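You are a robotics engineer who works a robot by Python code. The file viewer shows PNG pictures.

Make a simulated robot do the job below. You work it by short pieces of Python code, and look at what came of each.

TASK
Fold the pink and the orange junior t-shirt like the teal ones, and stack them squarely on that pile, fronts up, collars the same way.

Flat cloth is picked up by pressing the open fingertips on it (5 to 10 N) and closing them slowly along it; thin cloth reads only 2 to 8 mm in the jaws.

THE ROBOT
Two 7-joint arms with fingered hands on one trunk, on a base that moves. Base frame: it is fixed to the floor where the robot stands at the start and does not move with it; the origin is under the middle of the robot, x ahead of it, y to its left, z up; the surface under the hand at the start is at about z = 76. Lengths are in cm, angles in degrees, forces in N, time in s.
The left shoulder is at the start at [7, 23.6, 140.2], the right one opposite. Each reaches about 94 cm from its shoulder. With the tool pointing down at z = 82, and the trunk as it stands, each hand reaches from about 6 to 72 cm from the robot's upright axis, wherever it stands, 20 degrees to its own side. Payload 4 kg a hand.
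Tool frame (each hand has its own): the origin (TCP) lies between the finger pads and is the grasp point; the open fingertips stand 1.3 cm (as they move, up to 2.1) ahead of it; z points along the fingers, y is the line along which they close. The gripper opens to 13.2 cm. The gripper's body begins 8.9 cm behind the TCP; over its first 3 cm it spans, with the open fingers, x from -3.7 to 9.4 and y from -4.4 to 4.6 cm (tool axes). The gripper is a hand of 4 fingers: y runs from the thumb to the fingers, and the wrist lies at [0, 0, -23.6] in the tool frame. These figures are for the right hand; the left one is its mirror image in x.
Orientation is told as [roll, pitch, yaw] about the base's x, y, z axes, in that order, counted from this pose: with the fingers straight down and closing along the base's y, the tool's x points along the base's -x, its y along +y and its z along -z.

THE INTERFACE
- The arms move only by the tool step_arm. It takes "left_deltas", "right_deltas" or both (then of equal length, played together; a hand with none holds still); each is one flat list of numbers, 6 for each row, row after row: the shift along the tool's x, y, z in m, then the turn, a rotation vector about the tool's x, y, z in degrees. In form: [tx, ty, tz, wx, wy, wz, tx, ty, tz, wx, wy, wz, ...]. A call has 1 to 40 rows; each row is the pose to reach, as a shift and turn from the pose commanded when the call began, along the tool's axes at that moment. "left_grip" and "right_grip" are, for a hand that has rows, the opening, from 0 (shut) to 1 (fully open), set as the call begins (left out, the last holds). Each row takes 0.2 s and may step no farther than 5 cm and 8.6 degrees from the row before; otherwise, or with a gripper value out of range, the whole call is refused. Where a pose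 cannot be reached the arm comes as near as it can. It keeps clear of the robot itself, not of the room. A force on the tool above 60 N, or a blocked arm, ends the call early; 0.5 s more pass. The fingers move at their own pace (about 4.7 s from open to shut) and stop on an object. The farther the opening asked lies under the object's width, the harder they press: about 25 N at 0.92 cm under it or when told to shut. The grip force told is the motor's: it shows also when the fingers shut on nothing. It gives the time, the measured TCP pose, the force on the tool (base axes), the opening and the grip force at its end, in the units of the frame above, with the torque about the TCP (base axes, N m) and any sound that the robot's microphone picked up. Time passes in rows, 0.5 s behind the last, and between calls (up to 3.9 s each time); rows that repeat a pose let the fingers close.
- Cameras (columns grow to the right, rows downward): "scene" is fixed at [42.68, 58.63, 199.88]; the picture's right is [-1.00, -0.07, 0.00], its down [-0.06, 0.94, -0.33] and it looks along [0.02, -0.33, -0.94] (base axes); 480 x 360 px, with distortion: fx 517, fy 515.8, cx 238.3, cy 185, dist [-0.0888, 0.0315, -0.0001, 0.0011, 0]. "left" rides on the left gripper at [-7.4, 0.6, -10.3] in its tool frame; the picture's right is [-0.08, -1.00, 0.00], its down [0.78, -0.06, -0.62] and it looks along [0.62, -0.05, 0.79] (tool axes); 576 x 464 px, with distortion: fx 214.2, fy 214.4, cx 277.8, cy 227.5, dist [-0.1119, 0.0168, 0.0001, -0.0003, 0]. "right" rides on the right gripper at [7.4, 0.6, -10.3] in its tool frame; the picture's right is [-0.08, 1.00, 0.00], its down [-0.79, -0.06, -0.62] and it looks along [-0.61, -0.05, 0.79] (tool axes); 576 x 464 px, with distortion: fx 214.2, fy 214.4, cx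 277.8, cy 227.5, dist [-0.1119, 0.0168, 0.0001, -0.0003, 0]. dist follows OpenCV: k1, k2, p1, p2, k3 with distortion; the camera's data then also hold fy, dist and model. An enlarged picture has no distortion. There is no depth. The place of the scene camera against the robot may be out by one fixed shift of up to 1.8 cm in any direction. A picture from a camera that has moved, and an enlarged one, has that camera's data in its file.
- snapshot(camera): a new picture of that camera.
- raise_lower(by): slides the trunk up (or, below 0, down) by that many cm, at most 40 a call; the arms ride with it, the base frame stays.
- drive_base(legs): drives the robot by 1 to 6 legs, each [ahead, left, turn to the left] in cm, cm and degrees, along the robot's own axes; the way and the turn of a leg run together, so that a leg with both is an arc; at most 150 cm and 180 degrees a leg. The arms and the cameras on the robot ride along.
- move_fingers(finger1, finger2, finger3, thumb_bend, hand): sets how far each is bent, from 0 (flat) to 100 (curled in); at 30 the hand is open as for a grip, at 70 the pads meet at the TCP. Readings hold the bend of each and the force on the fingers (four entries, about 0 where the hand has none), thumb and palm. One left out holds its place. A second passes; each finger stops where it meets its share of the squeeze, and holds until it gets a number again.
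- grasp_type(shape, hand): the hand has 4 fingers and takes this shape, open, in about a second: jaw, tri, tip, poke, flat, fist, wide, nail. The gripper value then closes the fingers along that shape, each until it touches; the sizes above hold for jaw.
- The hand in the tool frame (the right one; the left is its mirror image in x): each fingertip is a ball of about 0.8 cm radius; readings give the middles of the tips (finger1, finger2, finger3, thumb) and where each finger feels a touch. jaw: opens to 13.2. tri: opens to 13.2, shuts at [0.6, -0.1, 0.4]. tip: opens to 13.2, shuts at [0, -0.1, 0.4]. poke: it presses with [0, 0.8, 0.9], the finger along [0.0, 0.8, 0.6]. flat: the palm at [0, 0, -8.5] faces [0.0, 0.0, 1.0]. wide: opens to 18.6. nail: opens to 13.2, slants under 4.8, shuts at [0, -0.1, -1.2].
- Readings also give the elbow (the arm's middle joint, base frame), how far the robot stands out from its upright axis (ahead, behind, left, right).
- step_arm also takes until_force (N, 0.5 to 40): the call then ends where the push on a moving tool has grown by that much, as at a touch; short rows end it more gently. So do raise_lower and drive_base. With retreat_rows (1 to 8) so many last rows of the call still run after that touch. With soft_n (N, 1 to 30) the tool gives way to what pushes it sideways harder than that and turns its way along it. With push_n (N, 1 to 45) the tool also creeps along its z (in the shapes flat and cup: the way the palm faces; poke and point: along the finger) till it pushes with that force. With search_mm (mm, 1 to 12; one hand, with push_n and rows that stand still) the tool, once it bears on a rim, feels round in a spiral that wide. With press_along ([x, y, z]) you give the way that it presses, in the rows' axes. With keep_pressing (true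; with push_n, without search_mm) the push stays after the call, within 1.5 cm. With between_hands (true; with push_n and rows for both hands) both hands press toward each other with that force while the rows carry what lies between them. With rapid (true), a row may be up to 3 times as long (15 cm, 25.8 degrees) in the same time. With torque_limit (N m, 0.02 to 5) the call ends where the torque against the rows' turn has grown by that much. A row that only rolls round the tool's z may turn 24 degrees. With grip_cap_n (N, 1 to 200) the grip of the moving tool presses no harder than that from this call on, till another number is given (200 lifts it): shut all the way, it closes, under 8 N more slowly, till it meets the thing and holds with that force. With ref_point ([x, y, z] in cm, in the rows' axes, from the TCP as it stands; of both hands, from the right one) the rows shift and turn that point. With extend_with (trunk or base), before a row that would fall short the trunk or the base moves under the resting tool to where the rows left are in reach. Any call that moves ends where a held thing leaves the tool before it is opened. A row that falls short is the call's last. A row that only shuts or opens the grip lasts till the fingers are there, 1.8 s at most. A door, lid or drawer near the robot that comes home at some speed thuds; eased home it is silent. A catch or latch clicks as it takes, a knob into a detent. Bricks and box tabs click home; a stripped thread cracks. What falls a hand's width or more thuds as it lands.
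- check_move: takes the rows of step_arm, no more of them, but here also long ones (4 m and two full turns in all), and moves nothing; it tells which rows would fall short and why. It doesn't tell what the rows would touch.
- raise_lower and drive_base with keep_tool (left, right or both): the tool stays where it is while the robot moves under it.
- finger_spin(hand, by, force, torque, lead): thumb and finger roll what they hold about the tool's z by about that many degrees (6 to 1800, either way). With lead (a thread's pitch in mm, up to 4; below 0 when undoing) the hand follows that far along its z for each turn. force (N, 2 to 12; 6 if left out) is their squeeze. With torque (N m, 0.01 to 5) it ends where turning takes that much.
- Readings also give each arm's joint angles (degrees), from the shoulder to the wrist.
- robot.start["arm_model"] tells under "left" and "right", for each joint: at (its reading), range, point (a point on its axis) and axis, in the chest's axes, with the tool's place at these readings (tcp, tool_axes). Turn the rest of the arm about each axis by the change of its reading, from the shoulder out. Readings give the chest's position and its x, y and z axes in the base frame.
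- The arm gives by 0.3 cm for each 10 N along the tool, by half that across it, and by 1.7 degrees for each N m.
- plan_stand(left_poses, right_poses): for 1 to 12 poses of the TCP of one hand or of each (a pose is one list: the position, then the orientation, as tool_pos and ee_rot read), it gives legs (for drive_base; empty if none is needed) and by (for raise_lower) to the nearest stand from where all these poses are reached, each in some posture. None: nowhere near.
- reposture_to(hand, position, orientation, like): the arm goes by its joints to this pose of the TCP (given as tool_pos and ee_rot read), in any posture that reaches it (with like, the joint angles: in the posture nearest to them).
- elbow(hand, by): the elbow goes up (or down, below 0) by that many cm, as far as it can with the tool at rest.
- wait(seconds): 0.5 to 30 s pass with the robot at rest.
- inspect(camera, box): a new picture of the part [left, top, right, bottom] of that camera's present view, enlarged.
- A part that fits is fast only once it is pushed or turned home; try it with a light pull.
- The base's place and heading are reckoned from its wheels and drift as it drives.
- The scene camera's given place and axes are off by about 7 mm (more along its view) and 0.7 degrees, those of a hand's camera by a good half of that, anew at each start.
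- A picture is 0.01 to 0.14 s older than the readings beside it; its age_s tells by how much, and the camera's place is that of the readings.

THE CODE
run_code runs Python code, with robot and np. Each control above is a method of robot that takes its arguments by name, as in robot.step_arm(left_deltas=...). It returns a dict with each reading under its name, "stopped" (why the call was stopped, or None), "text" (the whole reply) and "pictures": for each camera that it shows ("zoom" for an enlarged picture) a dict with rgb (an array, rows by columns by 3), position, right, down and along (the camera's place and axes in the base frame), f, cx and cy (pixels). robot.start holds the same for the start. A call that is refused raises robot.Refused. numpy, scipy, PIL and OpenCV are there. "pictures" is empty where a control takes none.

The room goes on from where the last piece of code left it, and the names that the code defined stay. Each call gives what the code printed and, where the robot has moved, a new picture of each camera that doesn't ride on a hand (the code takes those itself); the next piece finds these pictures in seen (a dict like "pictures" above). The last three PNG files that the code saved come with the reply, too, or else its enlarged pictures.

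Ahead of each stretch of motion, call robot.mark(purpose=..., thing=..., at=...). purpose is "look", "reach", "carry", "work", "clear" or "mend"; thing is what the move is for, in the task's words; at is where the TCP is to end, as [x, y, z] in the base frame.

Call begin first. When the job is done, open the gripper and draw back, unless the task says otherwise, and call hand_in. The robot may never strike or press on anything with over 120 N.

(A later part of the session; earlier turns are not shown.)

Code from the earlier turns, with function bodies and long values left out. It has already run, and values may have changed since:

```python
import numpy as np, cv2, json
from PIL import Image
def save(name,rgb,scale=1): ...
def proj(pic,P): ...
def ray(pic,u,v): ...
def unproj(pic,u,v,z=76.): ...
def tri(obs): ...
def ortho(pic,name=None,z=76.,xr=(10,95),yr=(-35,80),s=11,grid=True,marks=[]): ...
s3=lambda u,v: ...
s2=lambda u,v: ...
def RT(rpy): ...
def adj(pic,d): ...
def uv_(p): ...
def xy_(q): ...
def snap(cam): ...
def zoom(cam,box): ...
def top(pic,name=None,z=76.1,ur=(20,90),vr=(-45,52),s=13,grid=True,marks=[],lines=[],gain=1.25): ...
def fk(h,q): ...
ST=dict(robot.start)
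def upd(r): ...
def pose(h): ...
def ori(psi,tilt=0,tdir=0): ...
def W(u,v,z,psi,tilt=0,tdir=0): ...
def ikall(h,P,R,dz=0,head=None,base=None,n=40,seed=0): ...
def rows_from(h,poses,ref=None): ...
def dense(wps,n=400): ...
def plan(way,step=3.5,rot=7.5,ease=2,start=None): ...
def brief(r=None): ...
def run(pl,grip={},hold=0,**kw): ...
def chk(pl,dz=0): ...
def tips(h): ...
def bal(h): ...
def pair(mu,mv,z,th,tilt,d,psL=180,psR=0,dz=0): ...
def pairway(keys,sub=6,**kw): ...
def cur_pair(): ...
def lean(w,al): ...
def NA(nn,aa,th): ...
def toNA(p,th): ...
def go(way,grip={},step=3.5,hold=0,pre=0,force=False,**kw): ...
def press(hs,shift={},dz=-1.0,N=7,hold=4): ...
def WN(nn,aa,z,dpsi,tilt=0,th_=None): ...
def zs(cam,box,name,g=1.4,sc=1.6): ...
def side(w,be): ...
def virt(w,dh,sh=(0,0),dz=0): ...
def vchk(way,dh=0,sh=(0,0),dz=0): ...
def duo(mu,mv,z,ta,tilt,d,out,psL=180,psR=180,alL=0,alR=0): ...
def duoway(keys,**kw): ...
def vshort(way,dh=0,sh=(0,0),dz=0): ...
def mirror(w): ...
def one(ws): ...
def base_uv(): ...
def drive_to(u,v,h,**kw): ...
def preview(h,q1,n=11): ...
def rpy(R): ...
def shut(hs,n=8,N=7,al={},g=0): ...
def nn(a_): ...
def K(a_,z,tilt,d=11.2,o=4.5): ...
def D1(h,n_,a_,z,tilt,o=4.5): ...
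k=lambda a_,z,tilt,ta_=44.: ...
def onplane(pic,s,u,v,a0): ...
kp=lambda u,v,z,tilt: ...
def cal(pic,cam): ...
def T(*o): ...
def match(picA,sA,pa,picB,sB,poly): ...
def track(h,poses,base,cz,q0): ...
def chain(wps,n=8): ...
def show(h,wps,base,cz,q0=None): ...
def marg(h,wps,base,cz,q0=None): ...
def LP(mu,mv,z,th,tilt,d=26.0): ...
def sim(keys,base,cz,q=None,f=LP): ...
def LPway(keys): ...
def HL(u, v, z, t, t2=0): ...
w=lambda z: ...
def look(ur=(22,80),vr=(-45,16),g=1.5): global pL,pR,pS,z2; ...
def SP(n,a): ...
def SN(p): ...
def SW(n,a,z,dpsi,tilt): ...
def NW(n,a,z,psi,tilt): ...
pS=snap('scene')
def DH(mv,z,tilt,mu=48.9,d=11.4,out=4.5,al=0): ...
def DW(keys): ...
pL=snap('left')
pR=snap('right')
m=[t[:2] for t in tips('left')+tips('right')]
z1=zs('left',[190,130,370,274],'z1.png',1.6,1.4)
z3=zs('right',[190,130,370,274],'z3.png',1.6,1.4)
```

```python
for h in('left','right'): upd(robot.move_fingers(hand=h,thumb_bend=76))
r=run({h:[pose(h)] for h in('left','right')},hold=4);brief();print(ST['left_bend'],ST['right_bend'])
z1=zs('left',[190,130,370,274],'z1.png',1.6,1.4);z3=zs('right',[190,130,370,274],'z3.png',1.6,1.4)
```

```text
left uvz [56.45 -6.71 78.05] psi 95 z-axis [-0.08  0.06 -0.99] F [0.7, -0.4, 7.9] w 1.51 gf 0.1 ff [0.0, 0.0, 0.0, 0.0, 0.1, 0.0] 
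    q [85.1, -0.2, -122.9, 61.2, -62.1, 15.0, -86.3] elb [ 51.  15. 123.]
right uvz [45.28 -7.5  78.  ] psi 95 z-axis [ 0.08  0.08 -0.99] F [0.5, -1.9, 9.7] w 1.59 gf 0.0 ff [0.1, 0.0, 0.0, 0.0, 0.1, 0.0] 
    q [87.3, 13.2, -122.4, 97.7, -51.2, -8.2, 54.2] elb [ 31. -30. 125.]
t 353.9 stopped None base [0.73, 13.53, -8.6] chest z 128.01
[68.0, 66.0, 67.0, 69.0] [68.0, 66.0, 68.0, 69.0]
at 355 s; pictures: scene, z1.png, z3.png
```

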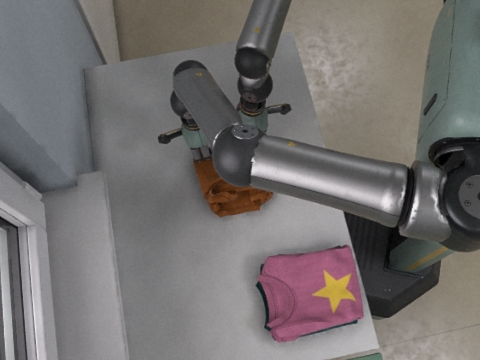

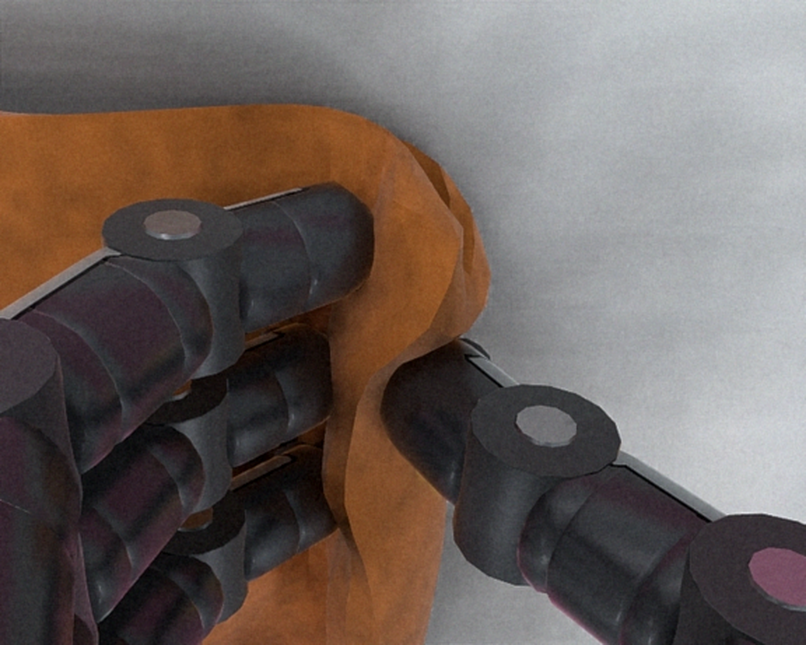

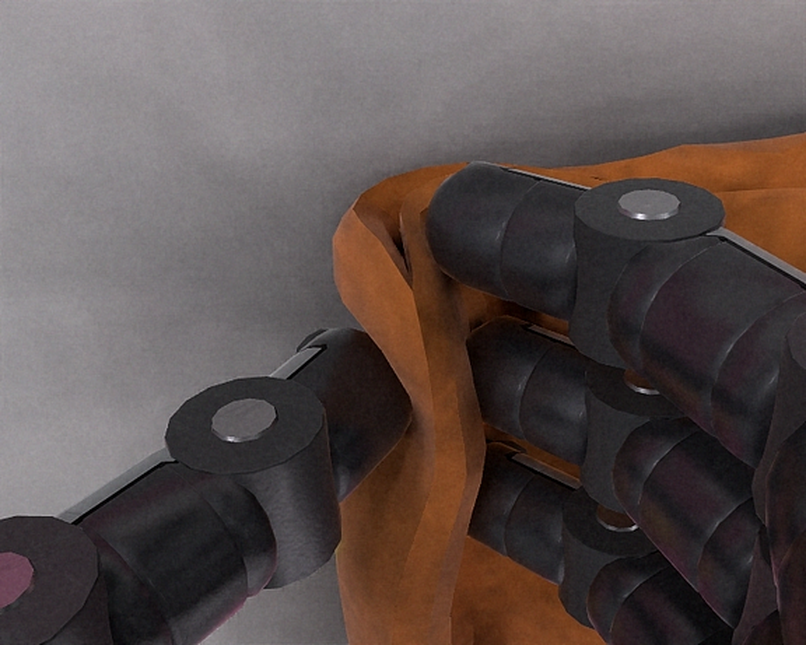

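```python
robot.mark(purpose='carry',thing='orange t-shirt',at=list(DH(2,101,8,50.8)['left'][0]))
r=go(DW([(-6.5,81,-4,50.8),(-3.5,87.5,0,50.6),(1,95,5,50.5),(2,101.5,8,50.8)]),step=2.0)
look();Image.open('L.png').save('L2.png');Image.open('R.png').save('R2.png');z2=zs('scene',[150,80,350,230],'S.png',1.4,1.3)
```

```text
left uvz [ 56.41   2.71 101.1 ] psi 95 z-axis [-0.07 -0.15 -0.99] F [-1.3, -0.4, -0.5] w 1.4 gf 0.0 ff [0.1, 0.1, 0.0, 0.0, 0.1, 0.0] 
    q [108.9, 33.8, -108.0, 105.5, -69.9, 16.1, -79.0] elb [ 54.  35. 137.]
right uvz [ 45.16   1.65 101.11] psi 95 z-axis [ 0.09 -0.13 -0.99] F [0.6, 0.6, -0.5] w 1.46 gf 0.0 ff [0.1, 0.0, 0.0, 0.0, 0.1, 0.0] 
    q [117.1, -4.4, -107.5, 107.1, -71.2, 14.5, 80.8] elb [ 32. -19. 143.]
t 359.3 stopped None base [0.73, 13.53, -8.6] chest z 127.75
at 360 s; pictures: scene, L2.png, R2.png, S.png
```

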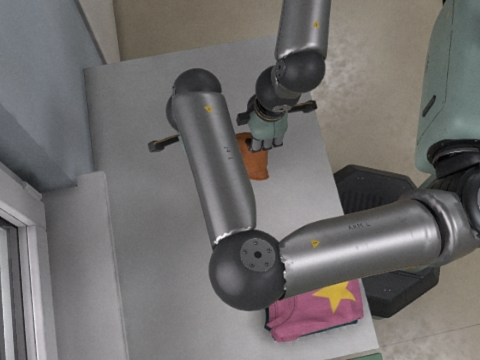

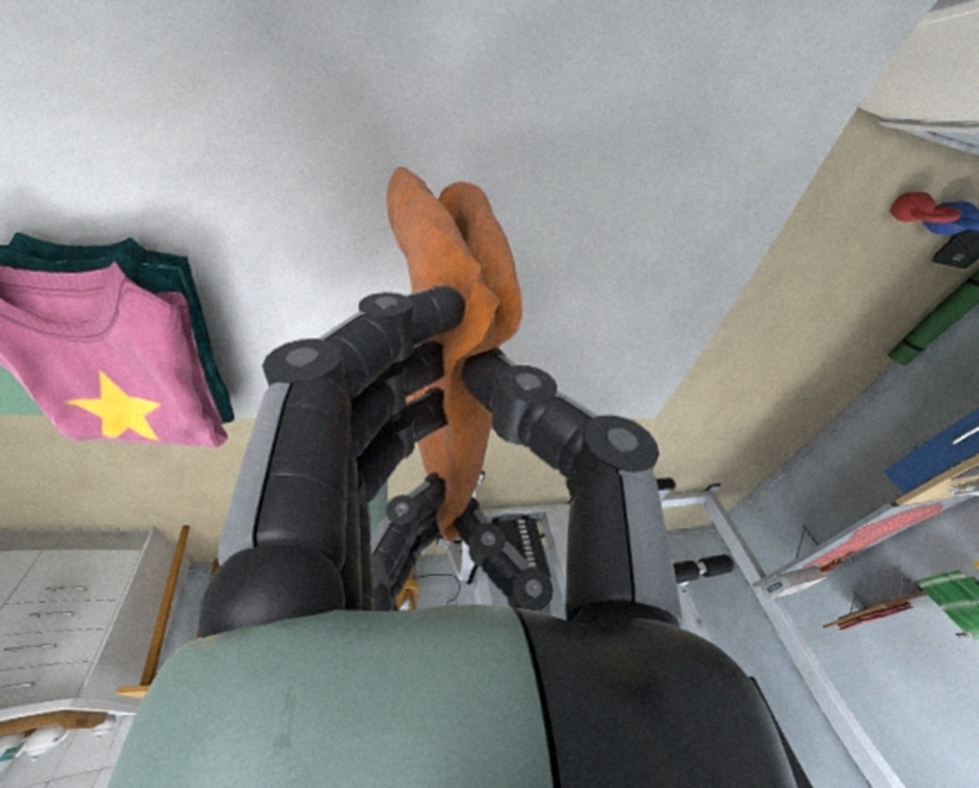

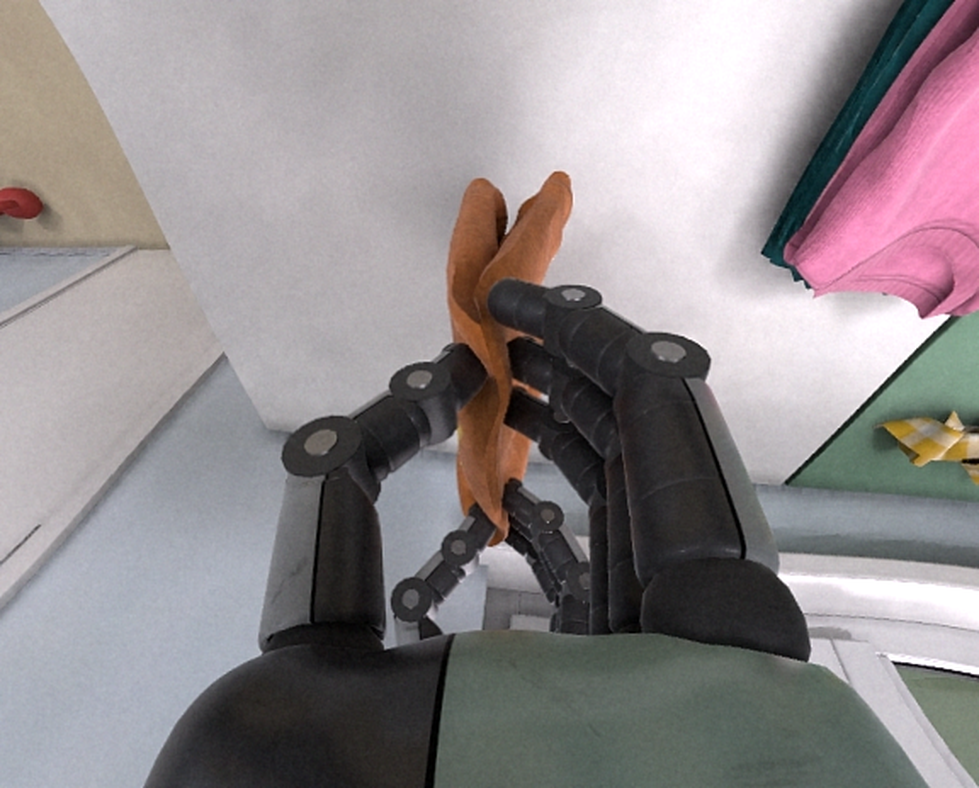

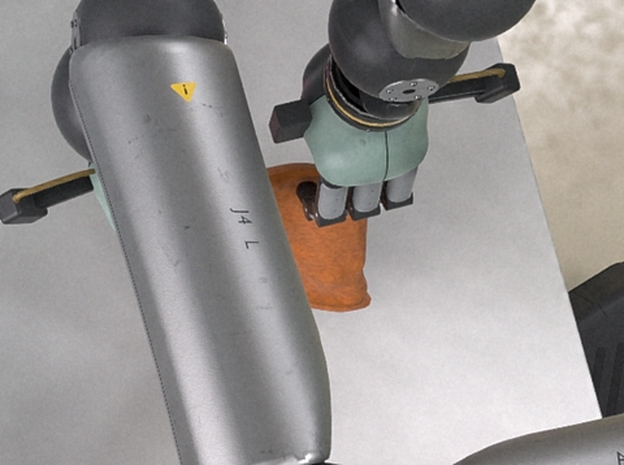

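```python
z2=zs('scene',[232,150,282,188],'S.png',1.7,1.2);z1=zs('left',[205,85,325,205],'z1.png',1.6,1.4);z3=zs('right',[240,85,360,205],'z3.png',1.6,1.4)
print([uv_(unproj(pS,x,y,z)) for x,y in[(262,179)] for z in(78,80,82,84,86)])
```

```text
[array([43.88,  4.64, 78.  ]), array([44.1 ,  5.33, 80.  ]), array([44.33,  6.01, 82.  ]), array([44.55,  6.69, 84.  ]), array([44.77,  7.38, 86.  ])]
at 360 s; pictures: S.png, z1.png, z3.png
```

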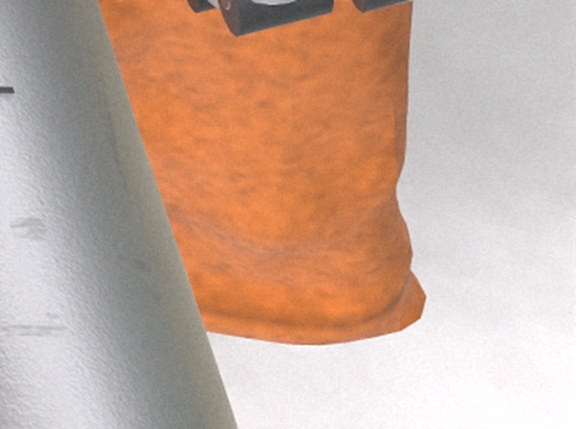

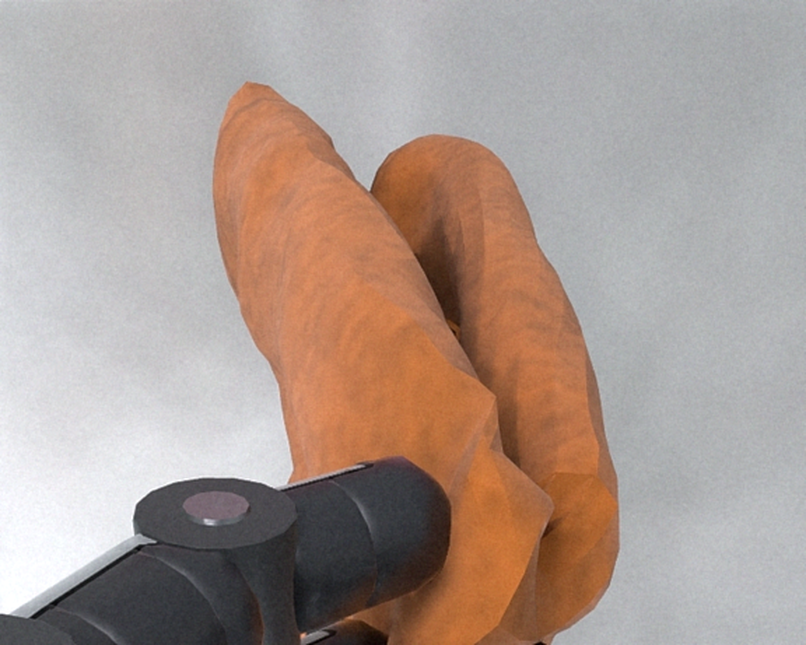

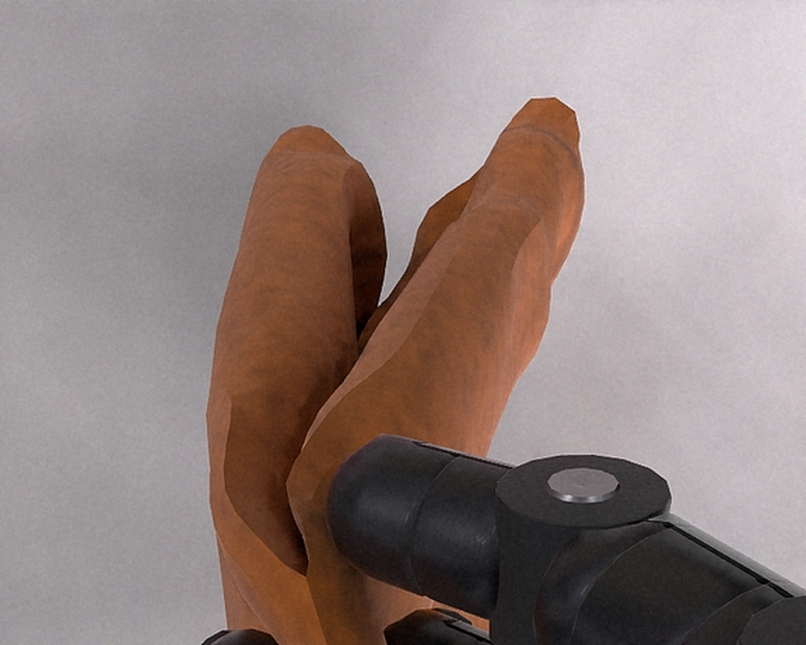

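```python
robot.mark(purpose='carry',thing='orange t-shirt',at=list(xy_([50.5,39.5,108])))
r=upd(robot.raise_lower(by=7))
Bf=(-8,22.6,5.6);b0=base_uv()
hv=duo(50.5,33.8,108,2.5,16,11.3,4.5)
tg={h:virt(hv[h],Bf[2]-b0[2],(Bf[0]-b0[0],Bf[1]-b0[1])) for h in hv}
print({h:uv_(tg[h][0]) for h in tg})
mid=duo(56.5,-0.5,108,-56,12,11.3,4.5)
r=go({h:[mid[h],tg[h]] for h in tg},step=2.5)
if r is not None:
    r=drive_to(*Bf)
look();Image.open('L.png').save('L2.png');Image.open('R.png').save('R2.png');z2=zs('scene',[180,200,400,360],'S.png',1.4,1.3)
```

```text
{'left': array([ 63.28,  -0.84, 108.  ]), 'right': array([ 58.2 , -10.93, 108.  ])}
left uvz [ 63.2   -0.86 108.07] psi 153 z-axis [ 0.21 -0.19 -0.96] F [-0.9, -1.2, -1.4] w 1.35 gf 0.1 ff [0.0, 0.0, 0.0, 0.1, 0.0, 0.1] 
    q [105.3, 30.5, -104.8, 101.4, -70.4, -1.7, -22.8] elb [ 54.  33. 142.]
right uvz [ 58.13 -10.92 108.03] psi 153 z-axis [ 0.28 -0.06 -0.96] F [0.3, 0.7, -0.4] w 1.4 gf 0.0 ff [0.0, 0.0, 0.0, 0.1, 0.0, 0.1] 
    q [120.4, 6.6, -125.5, 97.0, -51.3, 9.9, 3.1] elb [ 29. -25. 151.]
t 364.2 stopped None base [0.73, 13.53, -8.6] chest z 134.82
leg [-13.7   7.8  29.2] base uvh [-8.64 22.7   6.5 ]
left uvz [ 49.53  40.46 108.08] psi -177 z-axis [ 0.28 -0.06 -0.96] F [0.0, -1.4, -1.3] w 1.33 gf 0.2 ff [0.0, 0.0, 0.0, 0.0, 0.0, 0.0] 
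    q [105.3, 30.6, -104.8, 101.4, -70.4, -1.7, -23.0] elb [ 25.  65. 142.]
right uvz [ 50.07  29.15 108.05] psi -177 z-axis [ 0.27  0.09 -0.96] F [-0.3, 0.4, -0.4] w 1.38 gf 0.1 ff [0.1, 0.0, 0.1, 0.0, 0.0, 0.1] 
    q [120.5, 6.6, -125.5, 97.1, -51.3, 9.9, 3.2] elb [ 32.   2. 151.]
t 366.8 stopped None base [-14.22, 19.69, 21.5] chest z 134.82
at 370 s; pictures: scene, L2.png, R2.png, S.png
```

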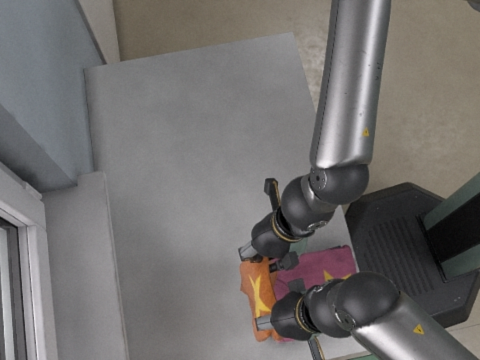

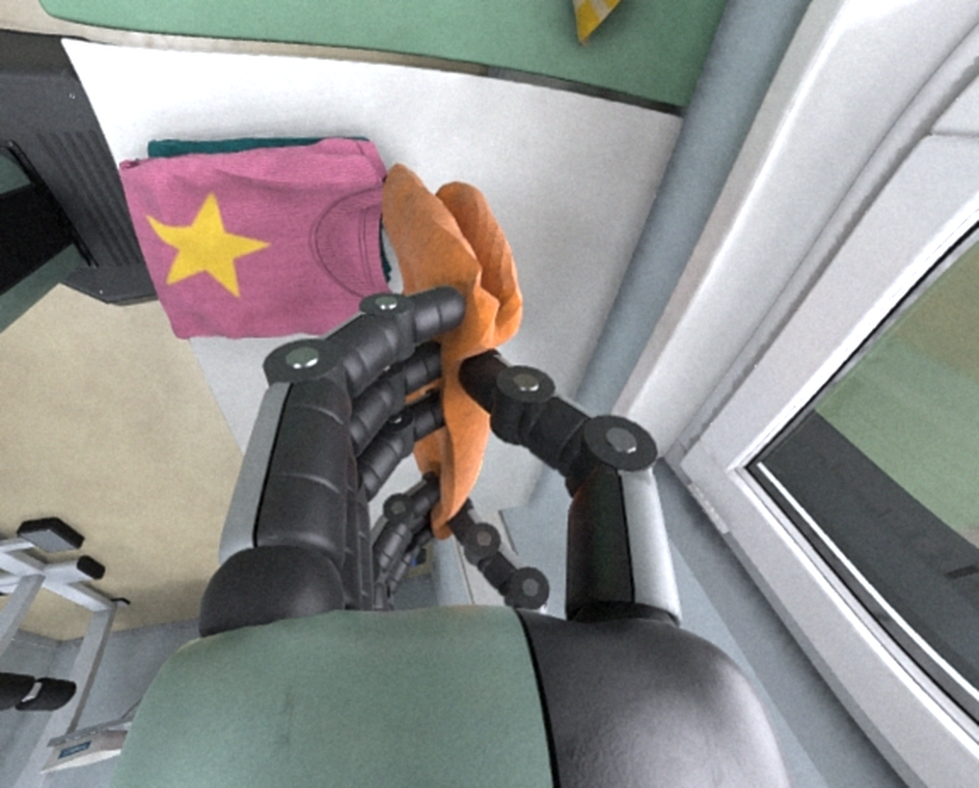

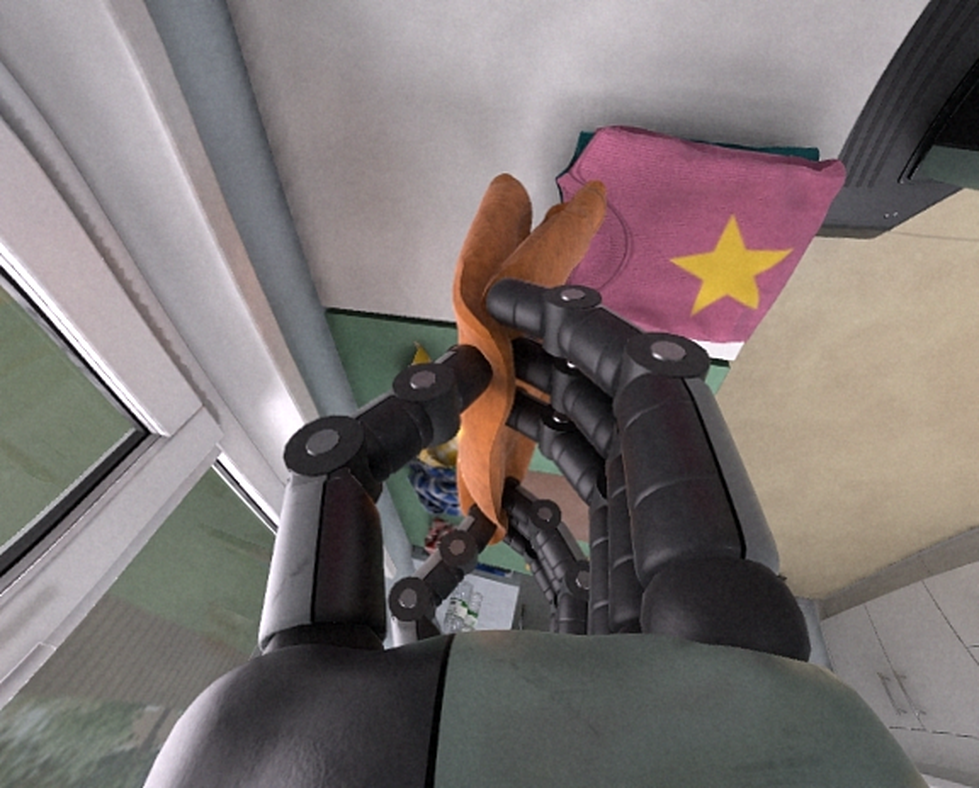

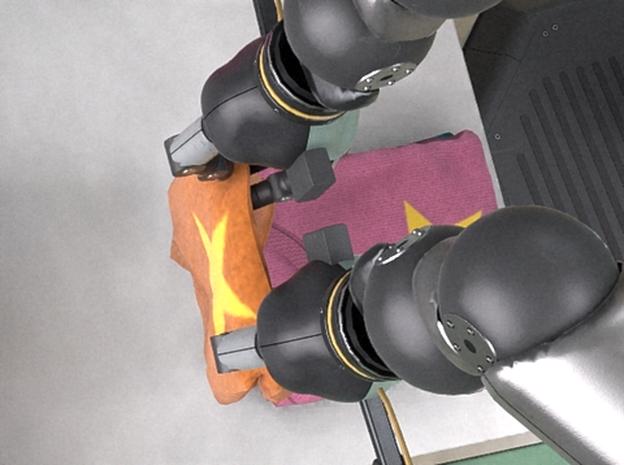

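```python
z1=zs('left',[55,65,255,215],'z1.png',1.3,1.8);z3=zs('right',[310,60,510,210],'z3.png',1.5,1.8)
a=top(pL,'T1.png',z=81.7,ur=(22,58),vr=(18,48),s=16,gain=1.3);b=top(pR,'T2.png',z=81.7,ur=(22,58),vr=(18,48),s=16,gain=1.5)
I=Image.new('RGB',(960,576));I.paste(Image.open('T1.png'),(0,0));I.paste(Image.open('T2.png'),(480,0));I.save('TT.png')
Image.open('z1.png').save('z1b.png');Image.open('z3.png').save('z3b.png');Image.open('TT.png').save('TTb.png')
```

```text
at 370 s; pictures: z1b.png, z3b.png, TTb.png
```

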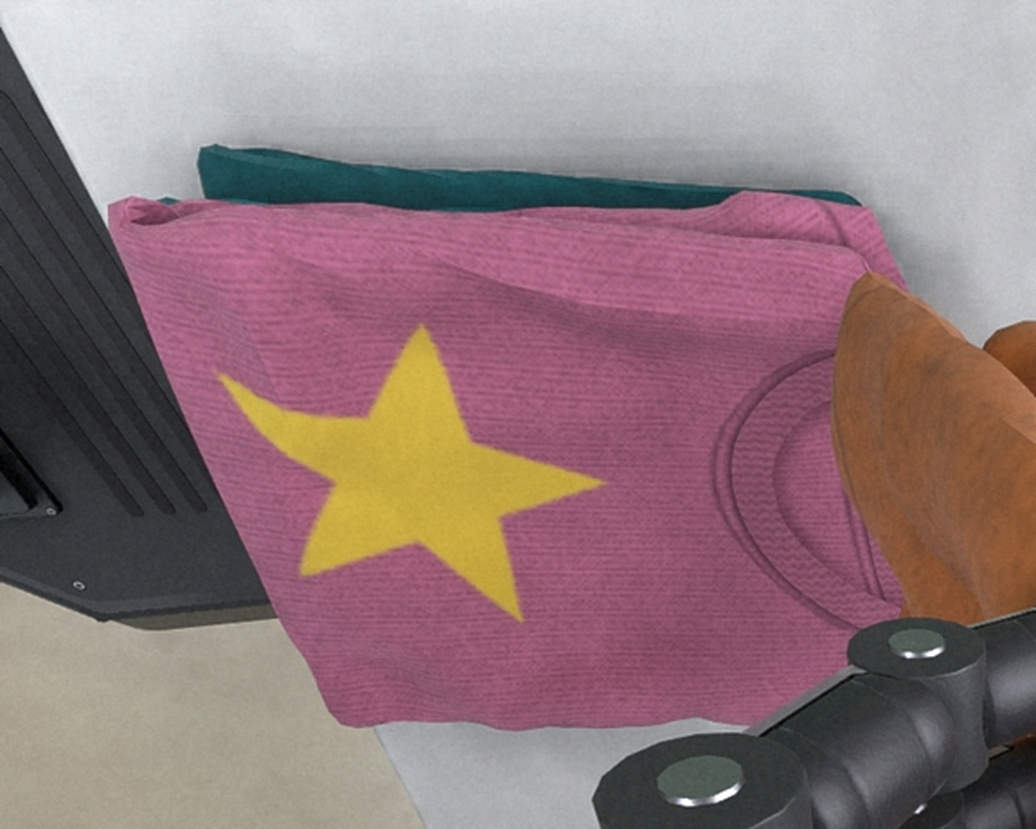

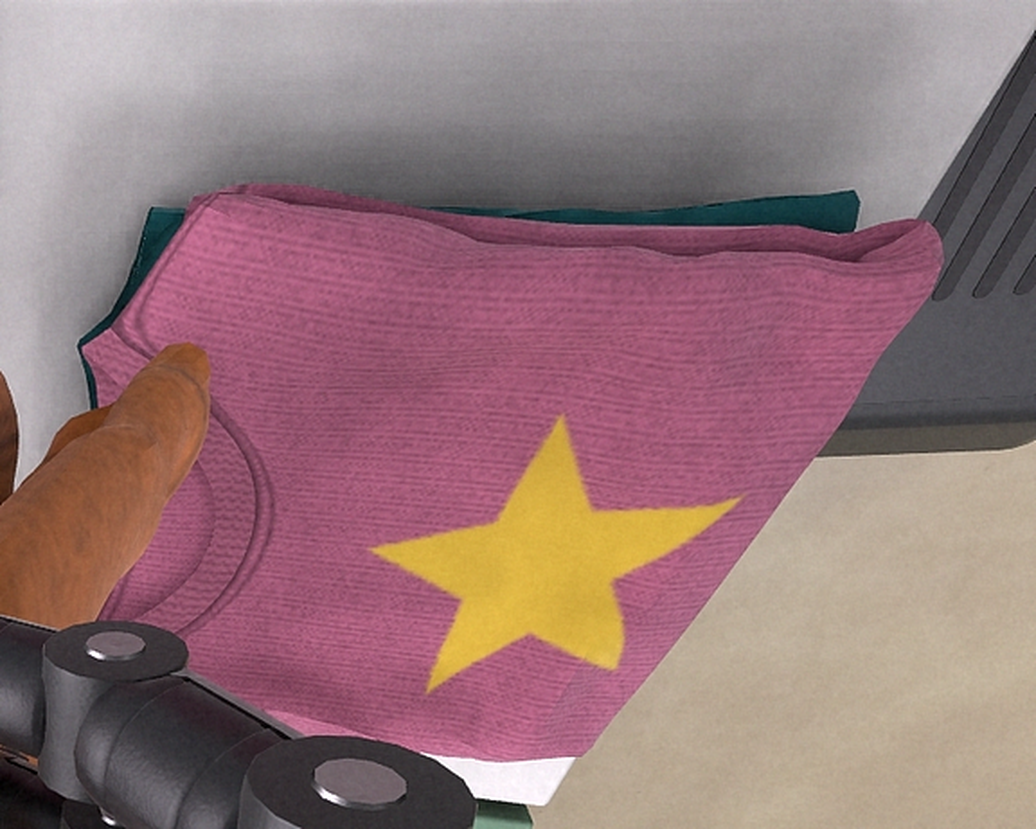

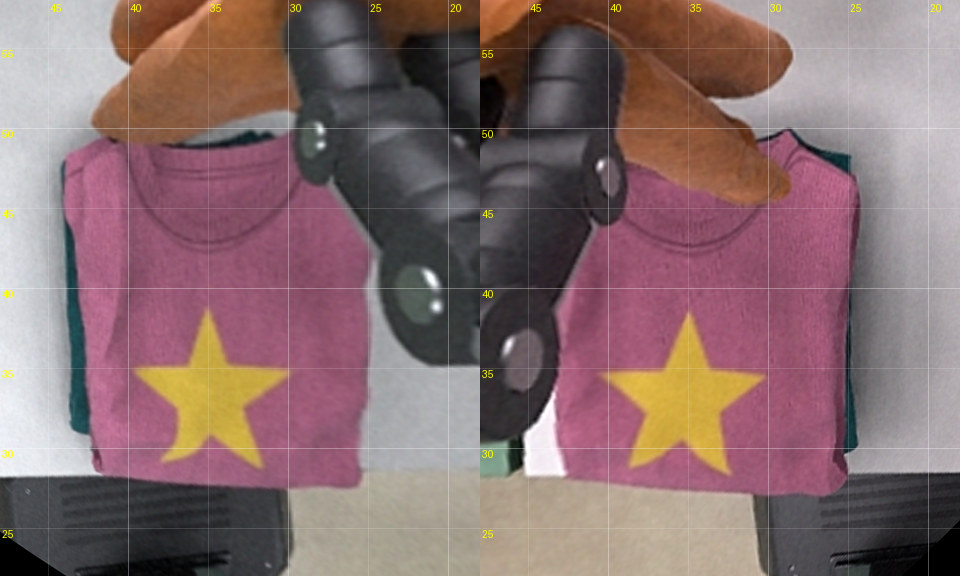

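```python
for nm,a,b in[('top',(607,483),(368,549)),('armL',(422,323),(427,694)),('armR',(522,623),(561,413)),('footL',(217,373),(615,669)),('footR',(301,576),(745,495))]:
    print(nm,*T((z1,1.8,*a),(z3,1.8,*b)))
print('teal L',[uv_(unproj(z1,x/1.8,y/1.8,76.4)) for x,y in[(210,147),(845,192)]],'teal R',[uv_(unproj(z3,x/1.8,y/1.8,76.4)) for x,y in[(855,192),(150,208)]])
print('pink L',[uv_(unproj(z1,x/1.8,y/1.8,81)) for x,y in[(112,205),(500,210),(865,208)]],'pink R',[uv_(unproj(z3,x/1.8,y/1.8,81)) for x,y in[(938,235),(600,225),(195,198)]])
print('table edge',[uv_(unproj(z1,x/1.8,y/1.8,75.7)) for x,y in[(5,40),(400,785)]])
pS=snap('scene');zz=zoom('scene',[220,240,370,352]);save('S.png',np.clip(zz['rgb']*1.3,0,255).astype(np.uint8),1.3)
for nm,p,xy in[('hemL',pL,(400,168)),('shL',pL,(462,182)),('hemR',pR,(598,182)),('shR',pR,(506,175))]:
    print(nm,[uv_(unproj(p,xy[0]/1.7,xy[1]/1.7,z)).round(1).tolist() for z in(87,89,91,93)])
```

```text
top [38.75 34.99 81.73] [0.16 0.16]
armL [35.11 39.96 82.88] [0.18 0.18]
armR [34.88 29.97 82.34] [0.17 0.17]
footL [29.48 38.21 82.68] [0.17 0.17]
footR [29.   31.95 82.66] [0.21 0.21]
teal L [array([29.31, 42.82, 76.4 ]), array([47.84, 43.57, 76.4 ])] teal R [array([27.51, 25.07, 76.4 ]), array([48.38, 25.56, 76.4 ])]
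pink L [array([28.37, 41.89, 81.  ]), array([37.73, 42.69, 81.  ]), array([48.23, 43.77, 81.  ])] pink R [array([27.29, 25.49, 81.  ]), array([35.47, 25.34, 81.  ]), array([46.95, 24.74, 81.  ])]
table edge [array([25.25, 44.71, 75.7 ]), array([25.64, 18.12, 75.7 ])]
hemL [[50.0, 42.9, 87.0], [49.7, 43.3, 89.0], [49.5, 43.6, 91.0], [49.2, 44.0, 93.0]]
shL [[54.9, 42.2, 87.0], [54.3, 42.6, 89.0], [53.8, 43.0, 91.0], [53.2, 43.4, 93.0]]
hemR [[46.4, 27.5, 87.0], [46.5, 27.1, 89.0], [46.6, 26.6, 91.0], [46.6, 26.1, 93.0]]
shR [[53.4, 27.5, 87.0], [53.0, 27.0, 89.0], [52.6, 26.5, 91.0], [52.2, 26.1, 93.0]]
at 370 s; pictures: S.png
```

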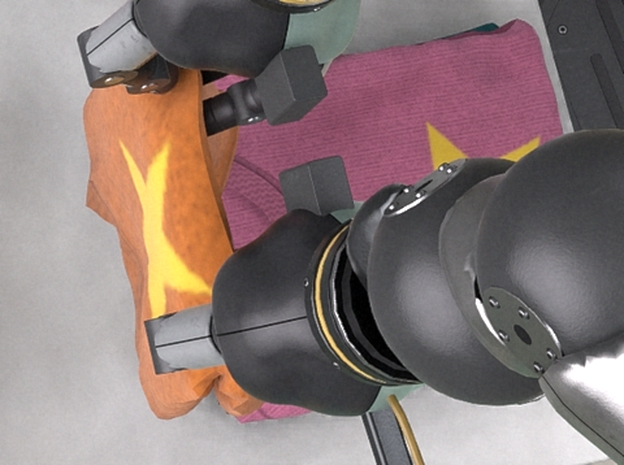

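```python
kp=lambda u,v,z,tilt:[u,v,z,2.8,tilt,11.3,4.5]
robot.mark(purpose='carry',thing='orange t-shirt',at=list(xy_([28.7,39.5,85.7])))
r=go(duoway([kp(52.5,34.5,103.5,16),kp(52.3,34.4,100.6,17),kp(47,34.3,98.9,20),kp(42.5,34.2,96.8,24)]),step=1.5)
look();Image.open('L.png').save('L2.png');Image.open('R.png').save('R2.png');z2=zs('scene',[220,235,380,355],'S.png',1.3,1.3)
```

```text
left uvz [42.23 39.81 96.76] psi -177 z-axis [ 0.41 -0.06 -0.91] F [0.1, -1.5, -1.8] w 1.33 gf 0.0 ff [0.0, 0.1, 0.0, 0.0, 0.0, 0.0] 
    q [94.3, 35.1, -112.4, 118.7, -60.1, -28.5, -16.2] elb [ 24.  68. 136.]
right uvz [42.76 28.53 96.81] psi -177 z-axis [ 0.4   0.1  -0.91] F [-0.1, 0.3, -0.3] w 1.38 gf 0.0 ff [0.1, 0.0, 0.0, 0.0, 0.0, 0.1] 
    q [105.7, 5.6, -124.2, 110.5, -56.1, -20.6, 14.4] elb [ 35.   3. 142.]
t 372.9 stopped None base [-14.22, 19.68, 21.5] chest z 134.65
at 376 s; pictures: scene, L2.png, R2.png, S.png
```

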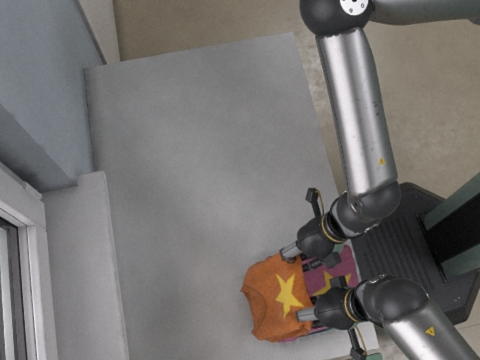

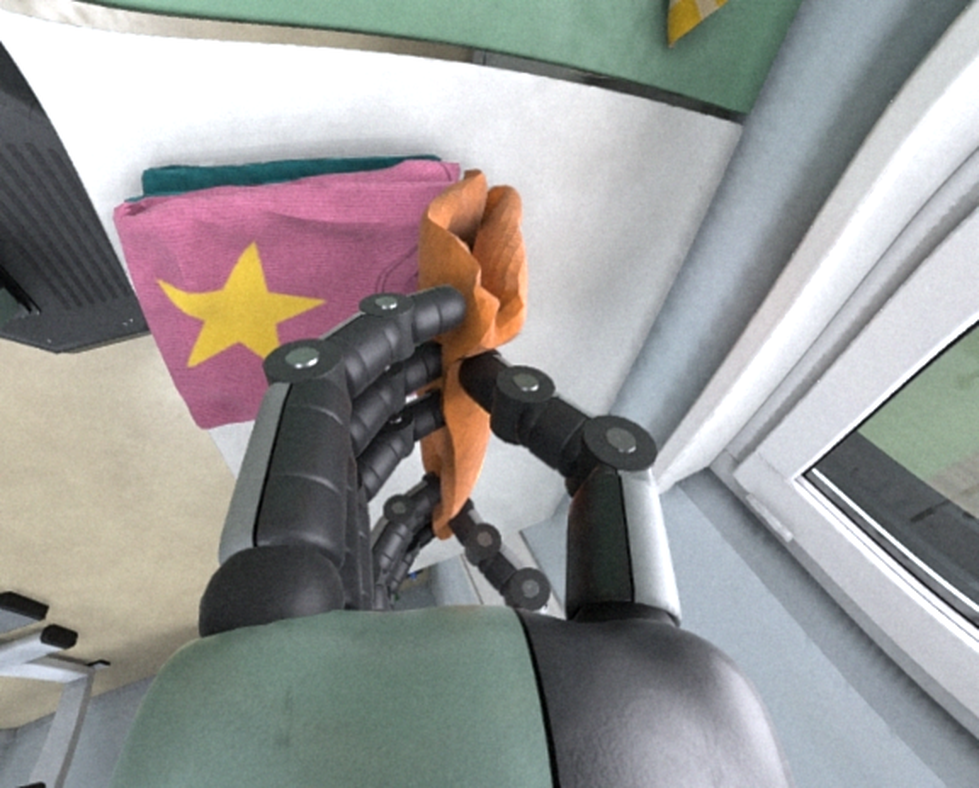

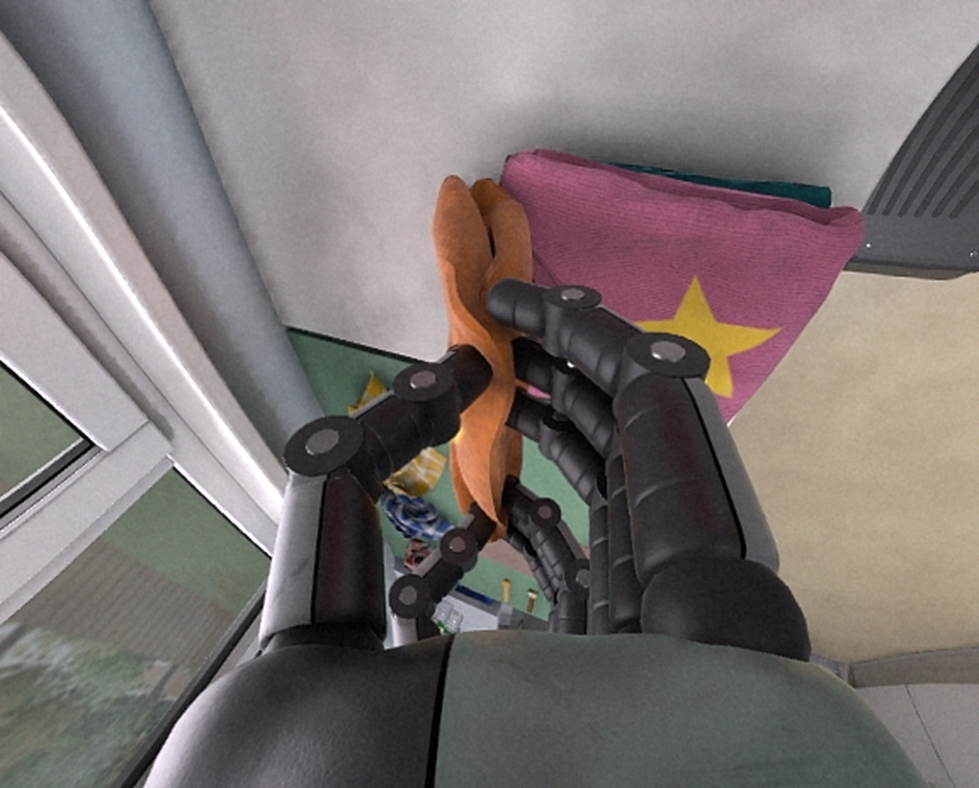

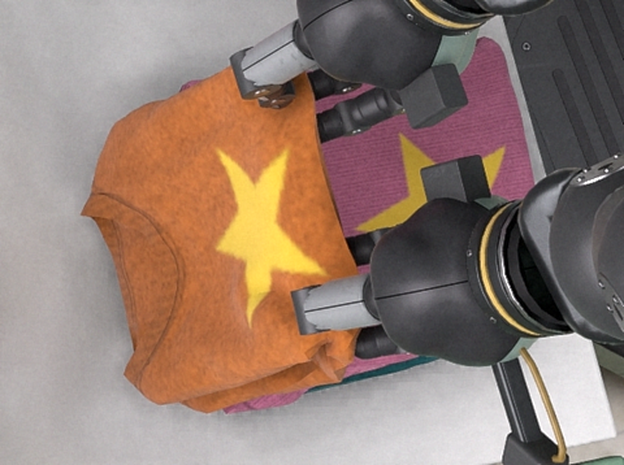

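```python
r=go(duoway([kp(38,34.1,93.8,27),kp(32.8,34,89.3,32),kp(29.0,33.9,85.9,34)]),step=1.5)
look();Image.open('L.png').save('L2.png');Image.open('R.png').save('R2.png');z2=zoom('scene',[230,235,390,355]);top(z2,'T.png',z=83.5,ur=(22,56),vr=(18,48),s=24,gain=1.3);0
```

```text
left uvz [28.79 39.59 85.88] psi -177 z-axis [ 0.56 -0.05 -0.83] F [0.6, -2.2, -2.0] w 1.33 gf 0.0 ff [0.0, 0.0, 0.0, 0.0, 0.1, 0.0] 
    q [80.2, 32.9, -136.6, 129.6, -25.8, -69.1, -29.0] elb [ 23.  67. 127.]
right uvz [29.3  28.29 85.87] psi -177 z-axis [ 0.55  0.11 -0.83] F [0.3, 0.6, -0.1] w 1.35 gf 0.0 ff [0.0, 0.0, 0.0, 0.0, 0.0, 0.0] 
    q [84.5, -14.7, -133.6, 113.7, -76.3, -49.0, 49.9] elb [ 33.  15. 130.]
t 380.5 stopped None base [-14.22, 19.68, 21.5] chest z 134.8
at 384 s; pictures: scene, L2.png, R2.png, T.png
```

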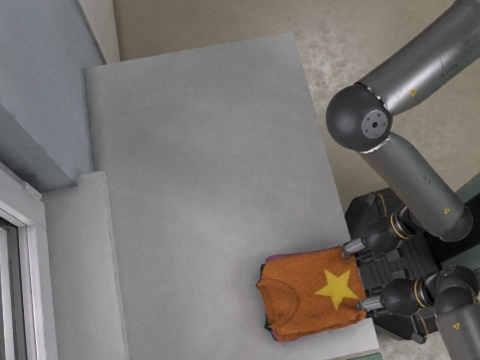

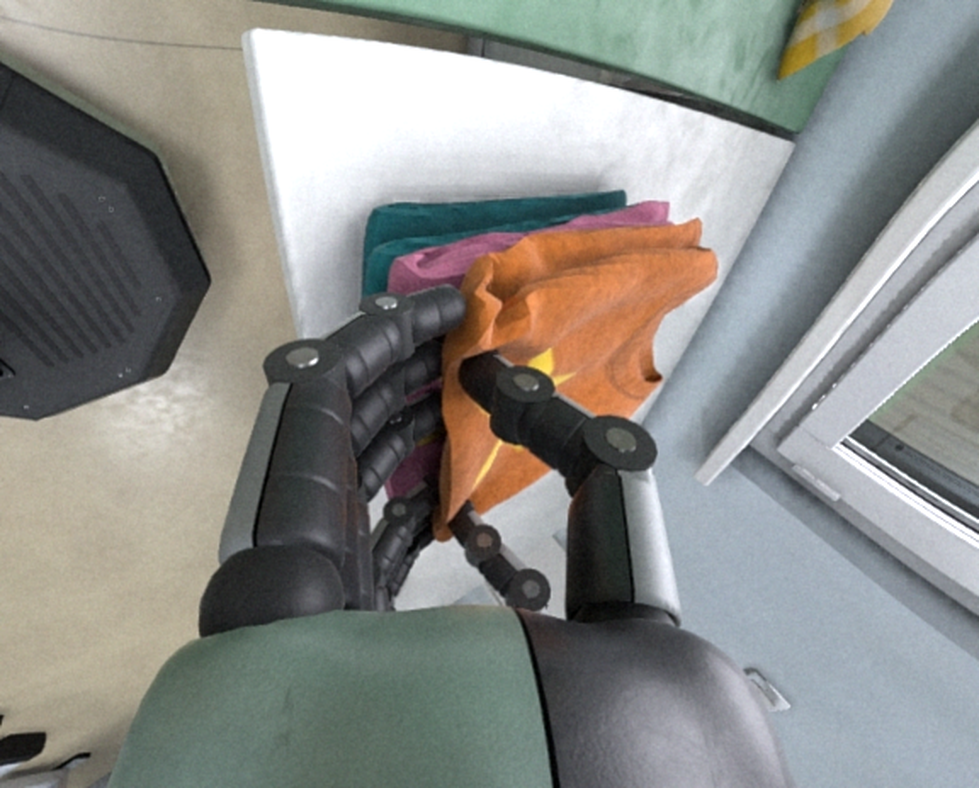

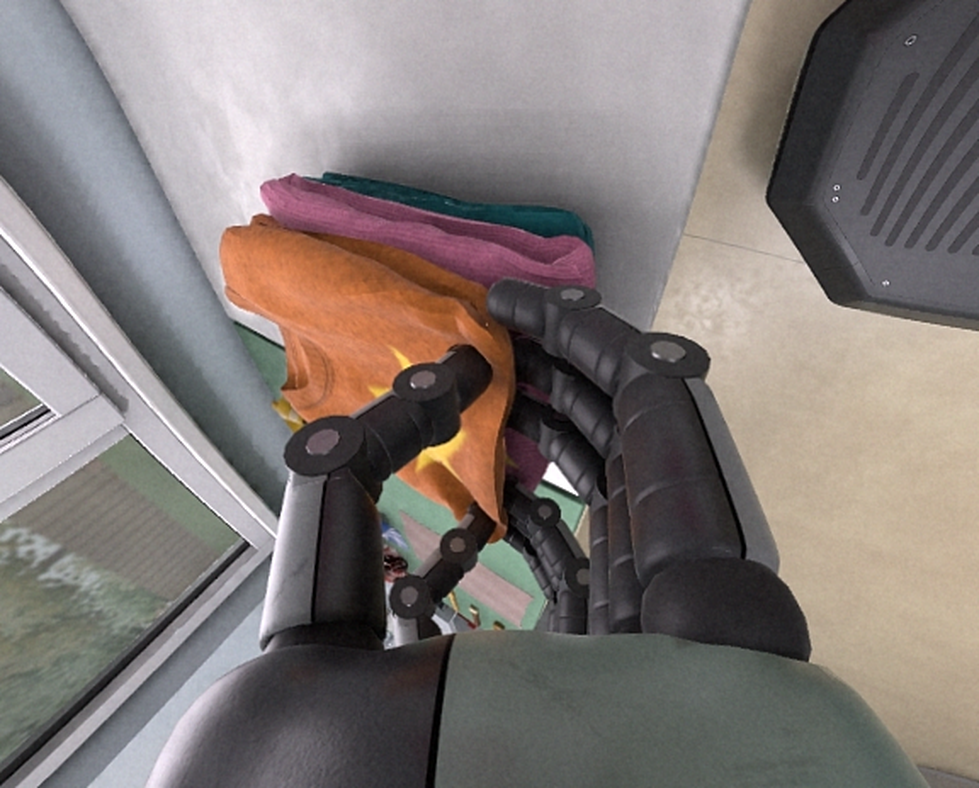

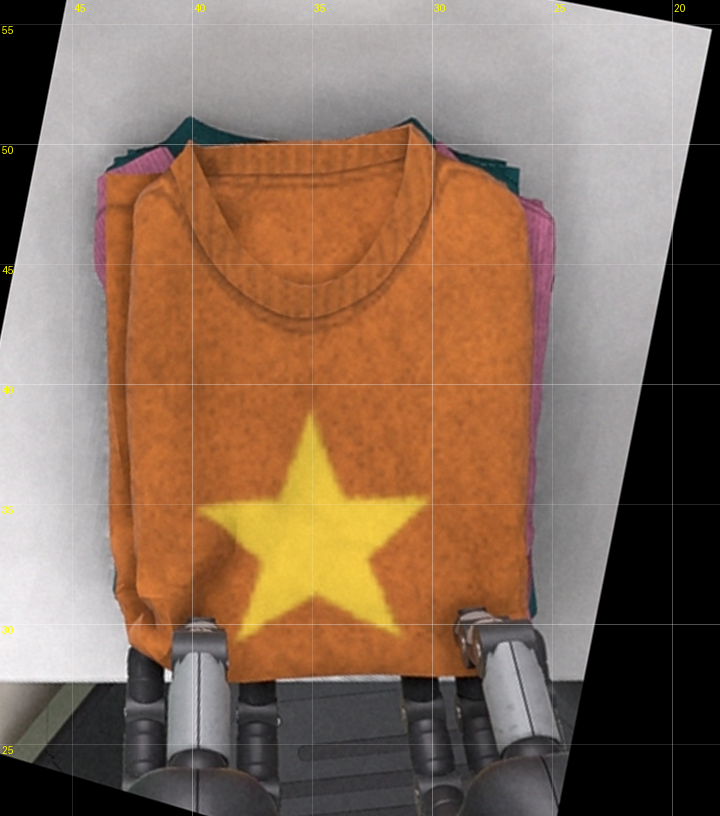

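```python
robot.mark(purpose='clear',thing='orange t-shirt',at=list(xy_([28,42,101])))
r=go(duoway([kp(28.0,33.8,86.8,32),kp(28.2,33.8,91.5,24),[28.5,33.3,101,2.8,10,17,4.5]]),step=2.2,pre=6,grip=dict(left=.4,right=.4))
look();Image.open('L.png').save('L2.png');Image.open('R.png').save('R2.png');z2=zoom('scene',[230,235,390,355]);top(z2,'T.png',z=83.5,ur=(22,56),vr=(18,48),s=24,gain=1.3);0
```

```text
left uvz [ 28.03  41.73 101.05] psi -177 z-axis [ 0.18 -0.07 -0.98] F [-0.1, -0.6, -0.7] w 5.23 gf 0.0 ff [0.0, 0.0, 0.1, 0.0, 0.0, 0.0] 
    q [100.3, 42.2, -108.9, 139.6, -72.2, -14.4, 1.0] elb [ 21.  71. 139.]
right uvz [ 28.86  24.73 101.08] psi -177 z-axis [ 0.17  0.09 -0.98] F [0.0, -0.1, -0.5] w 5.17 gf 0.0 ff [0.0, 0.0, 0.1, 0.1, 0.2, 0.0] 
    q [103.9, 13.7, -109.6, 130.9, -69.7, -11.4, 28.2] elb [ 35.  -1. 142.]
t 389.3 stopped None base [-14.22, 19.68, 21.5] chest z 135.01
at 389 s; pictures: scene, L2.png, R2.png, T.png
```

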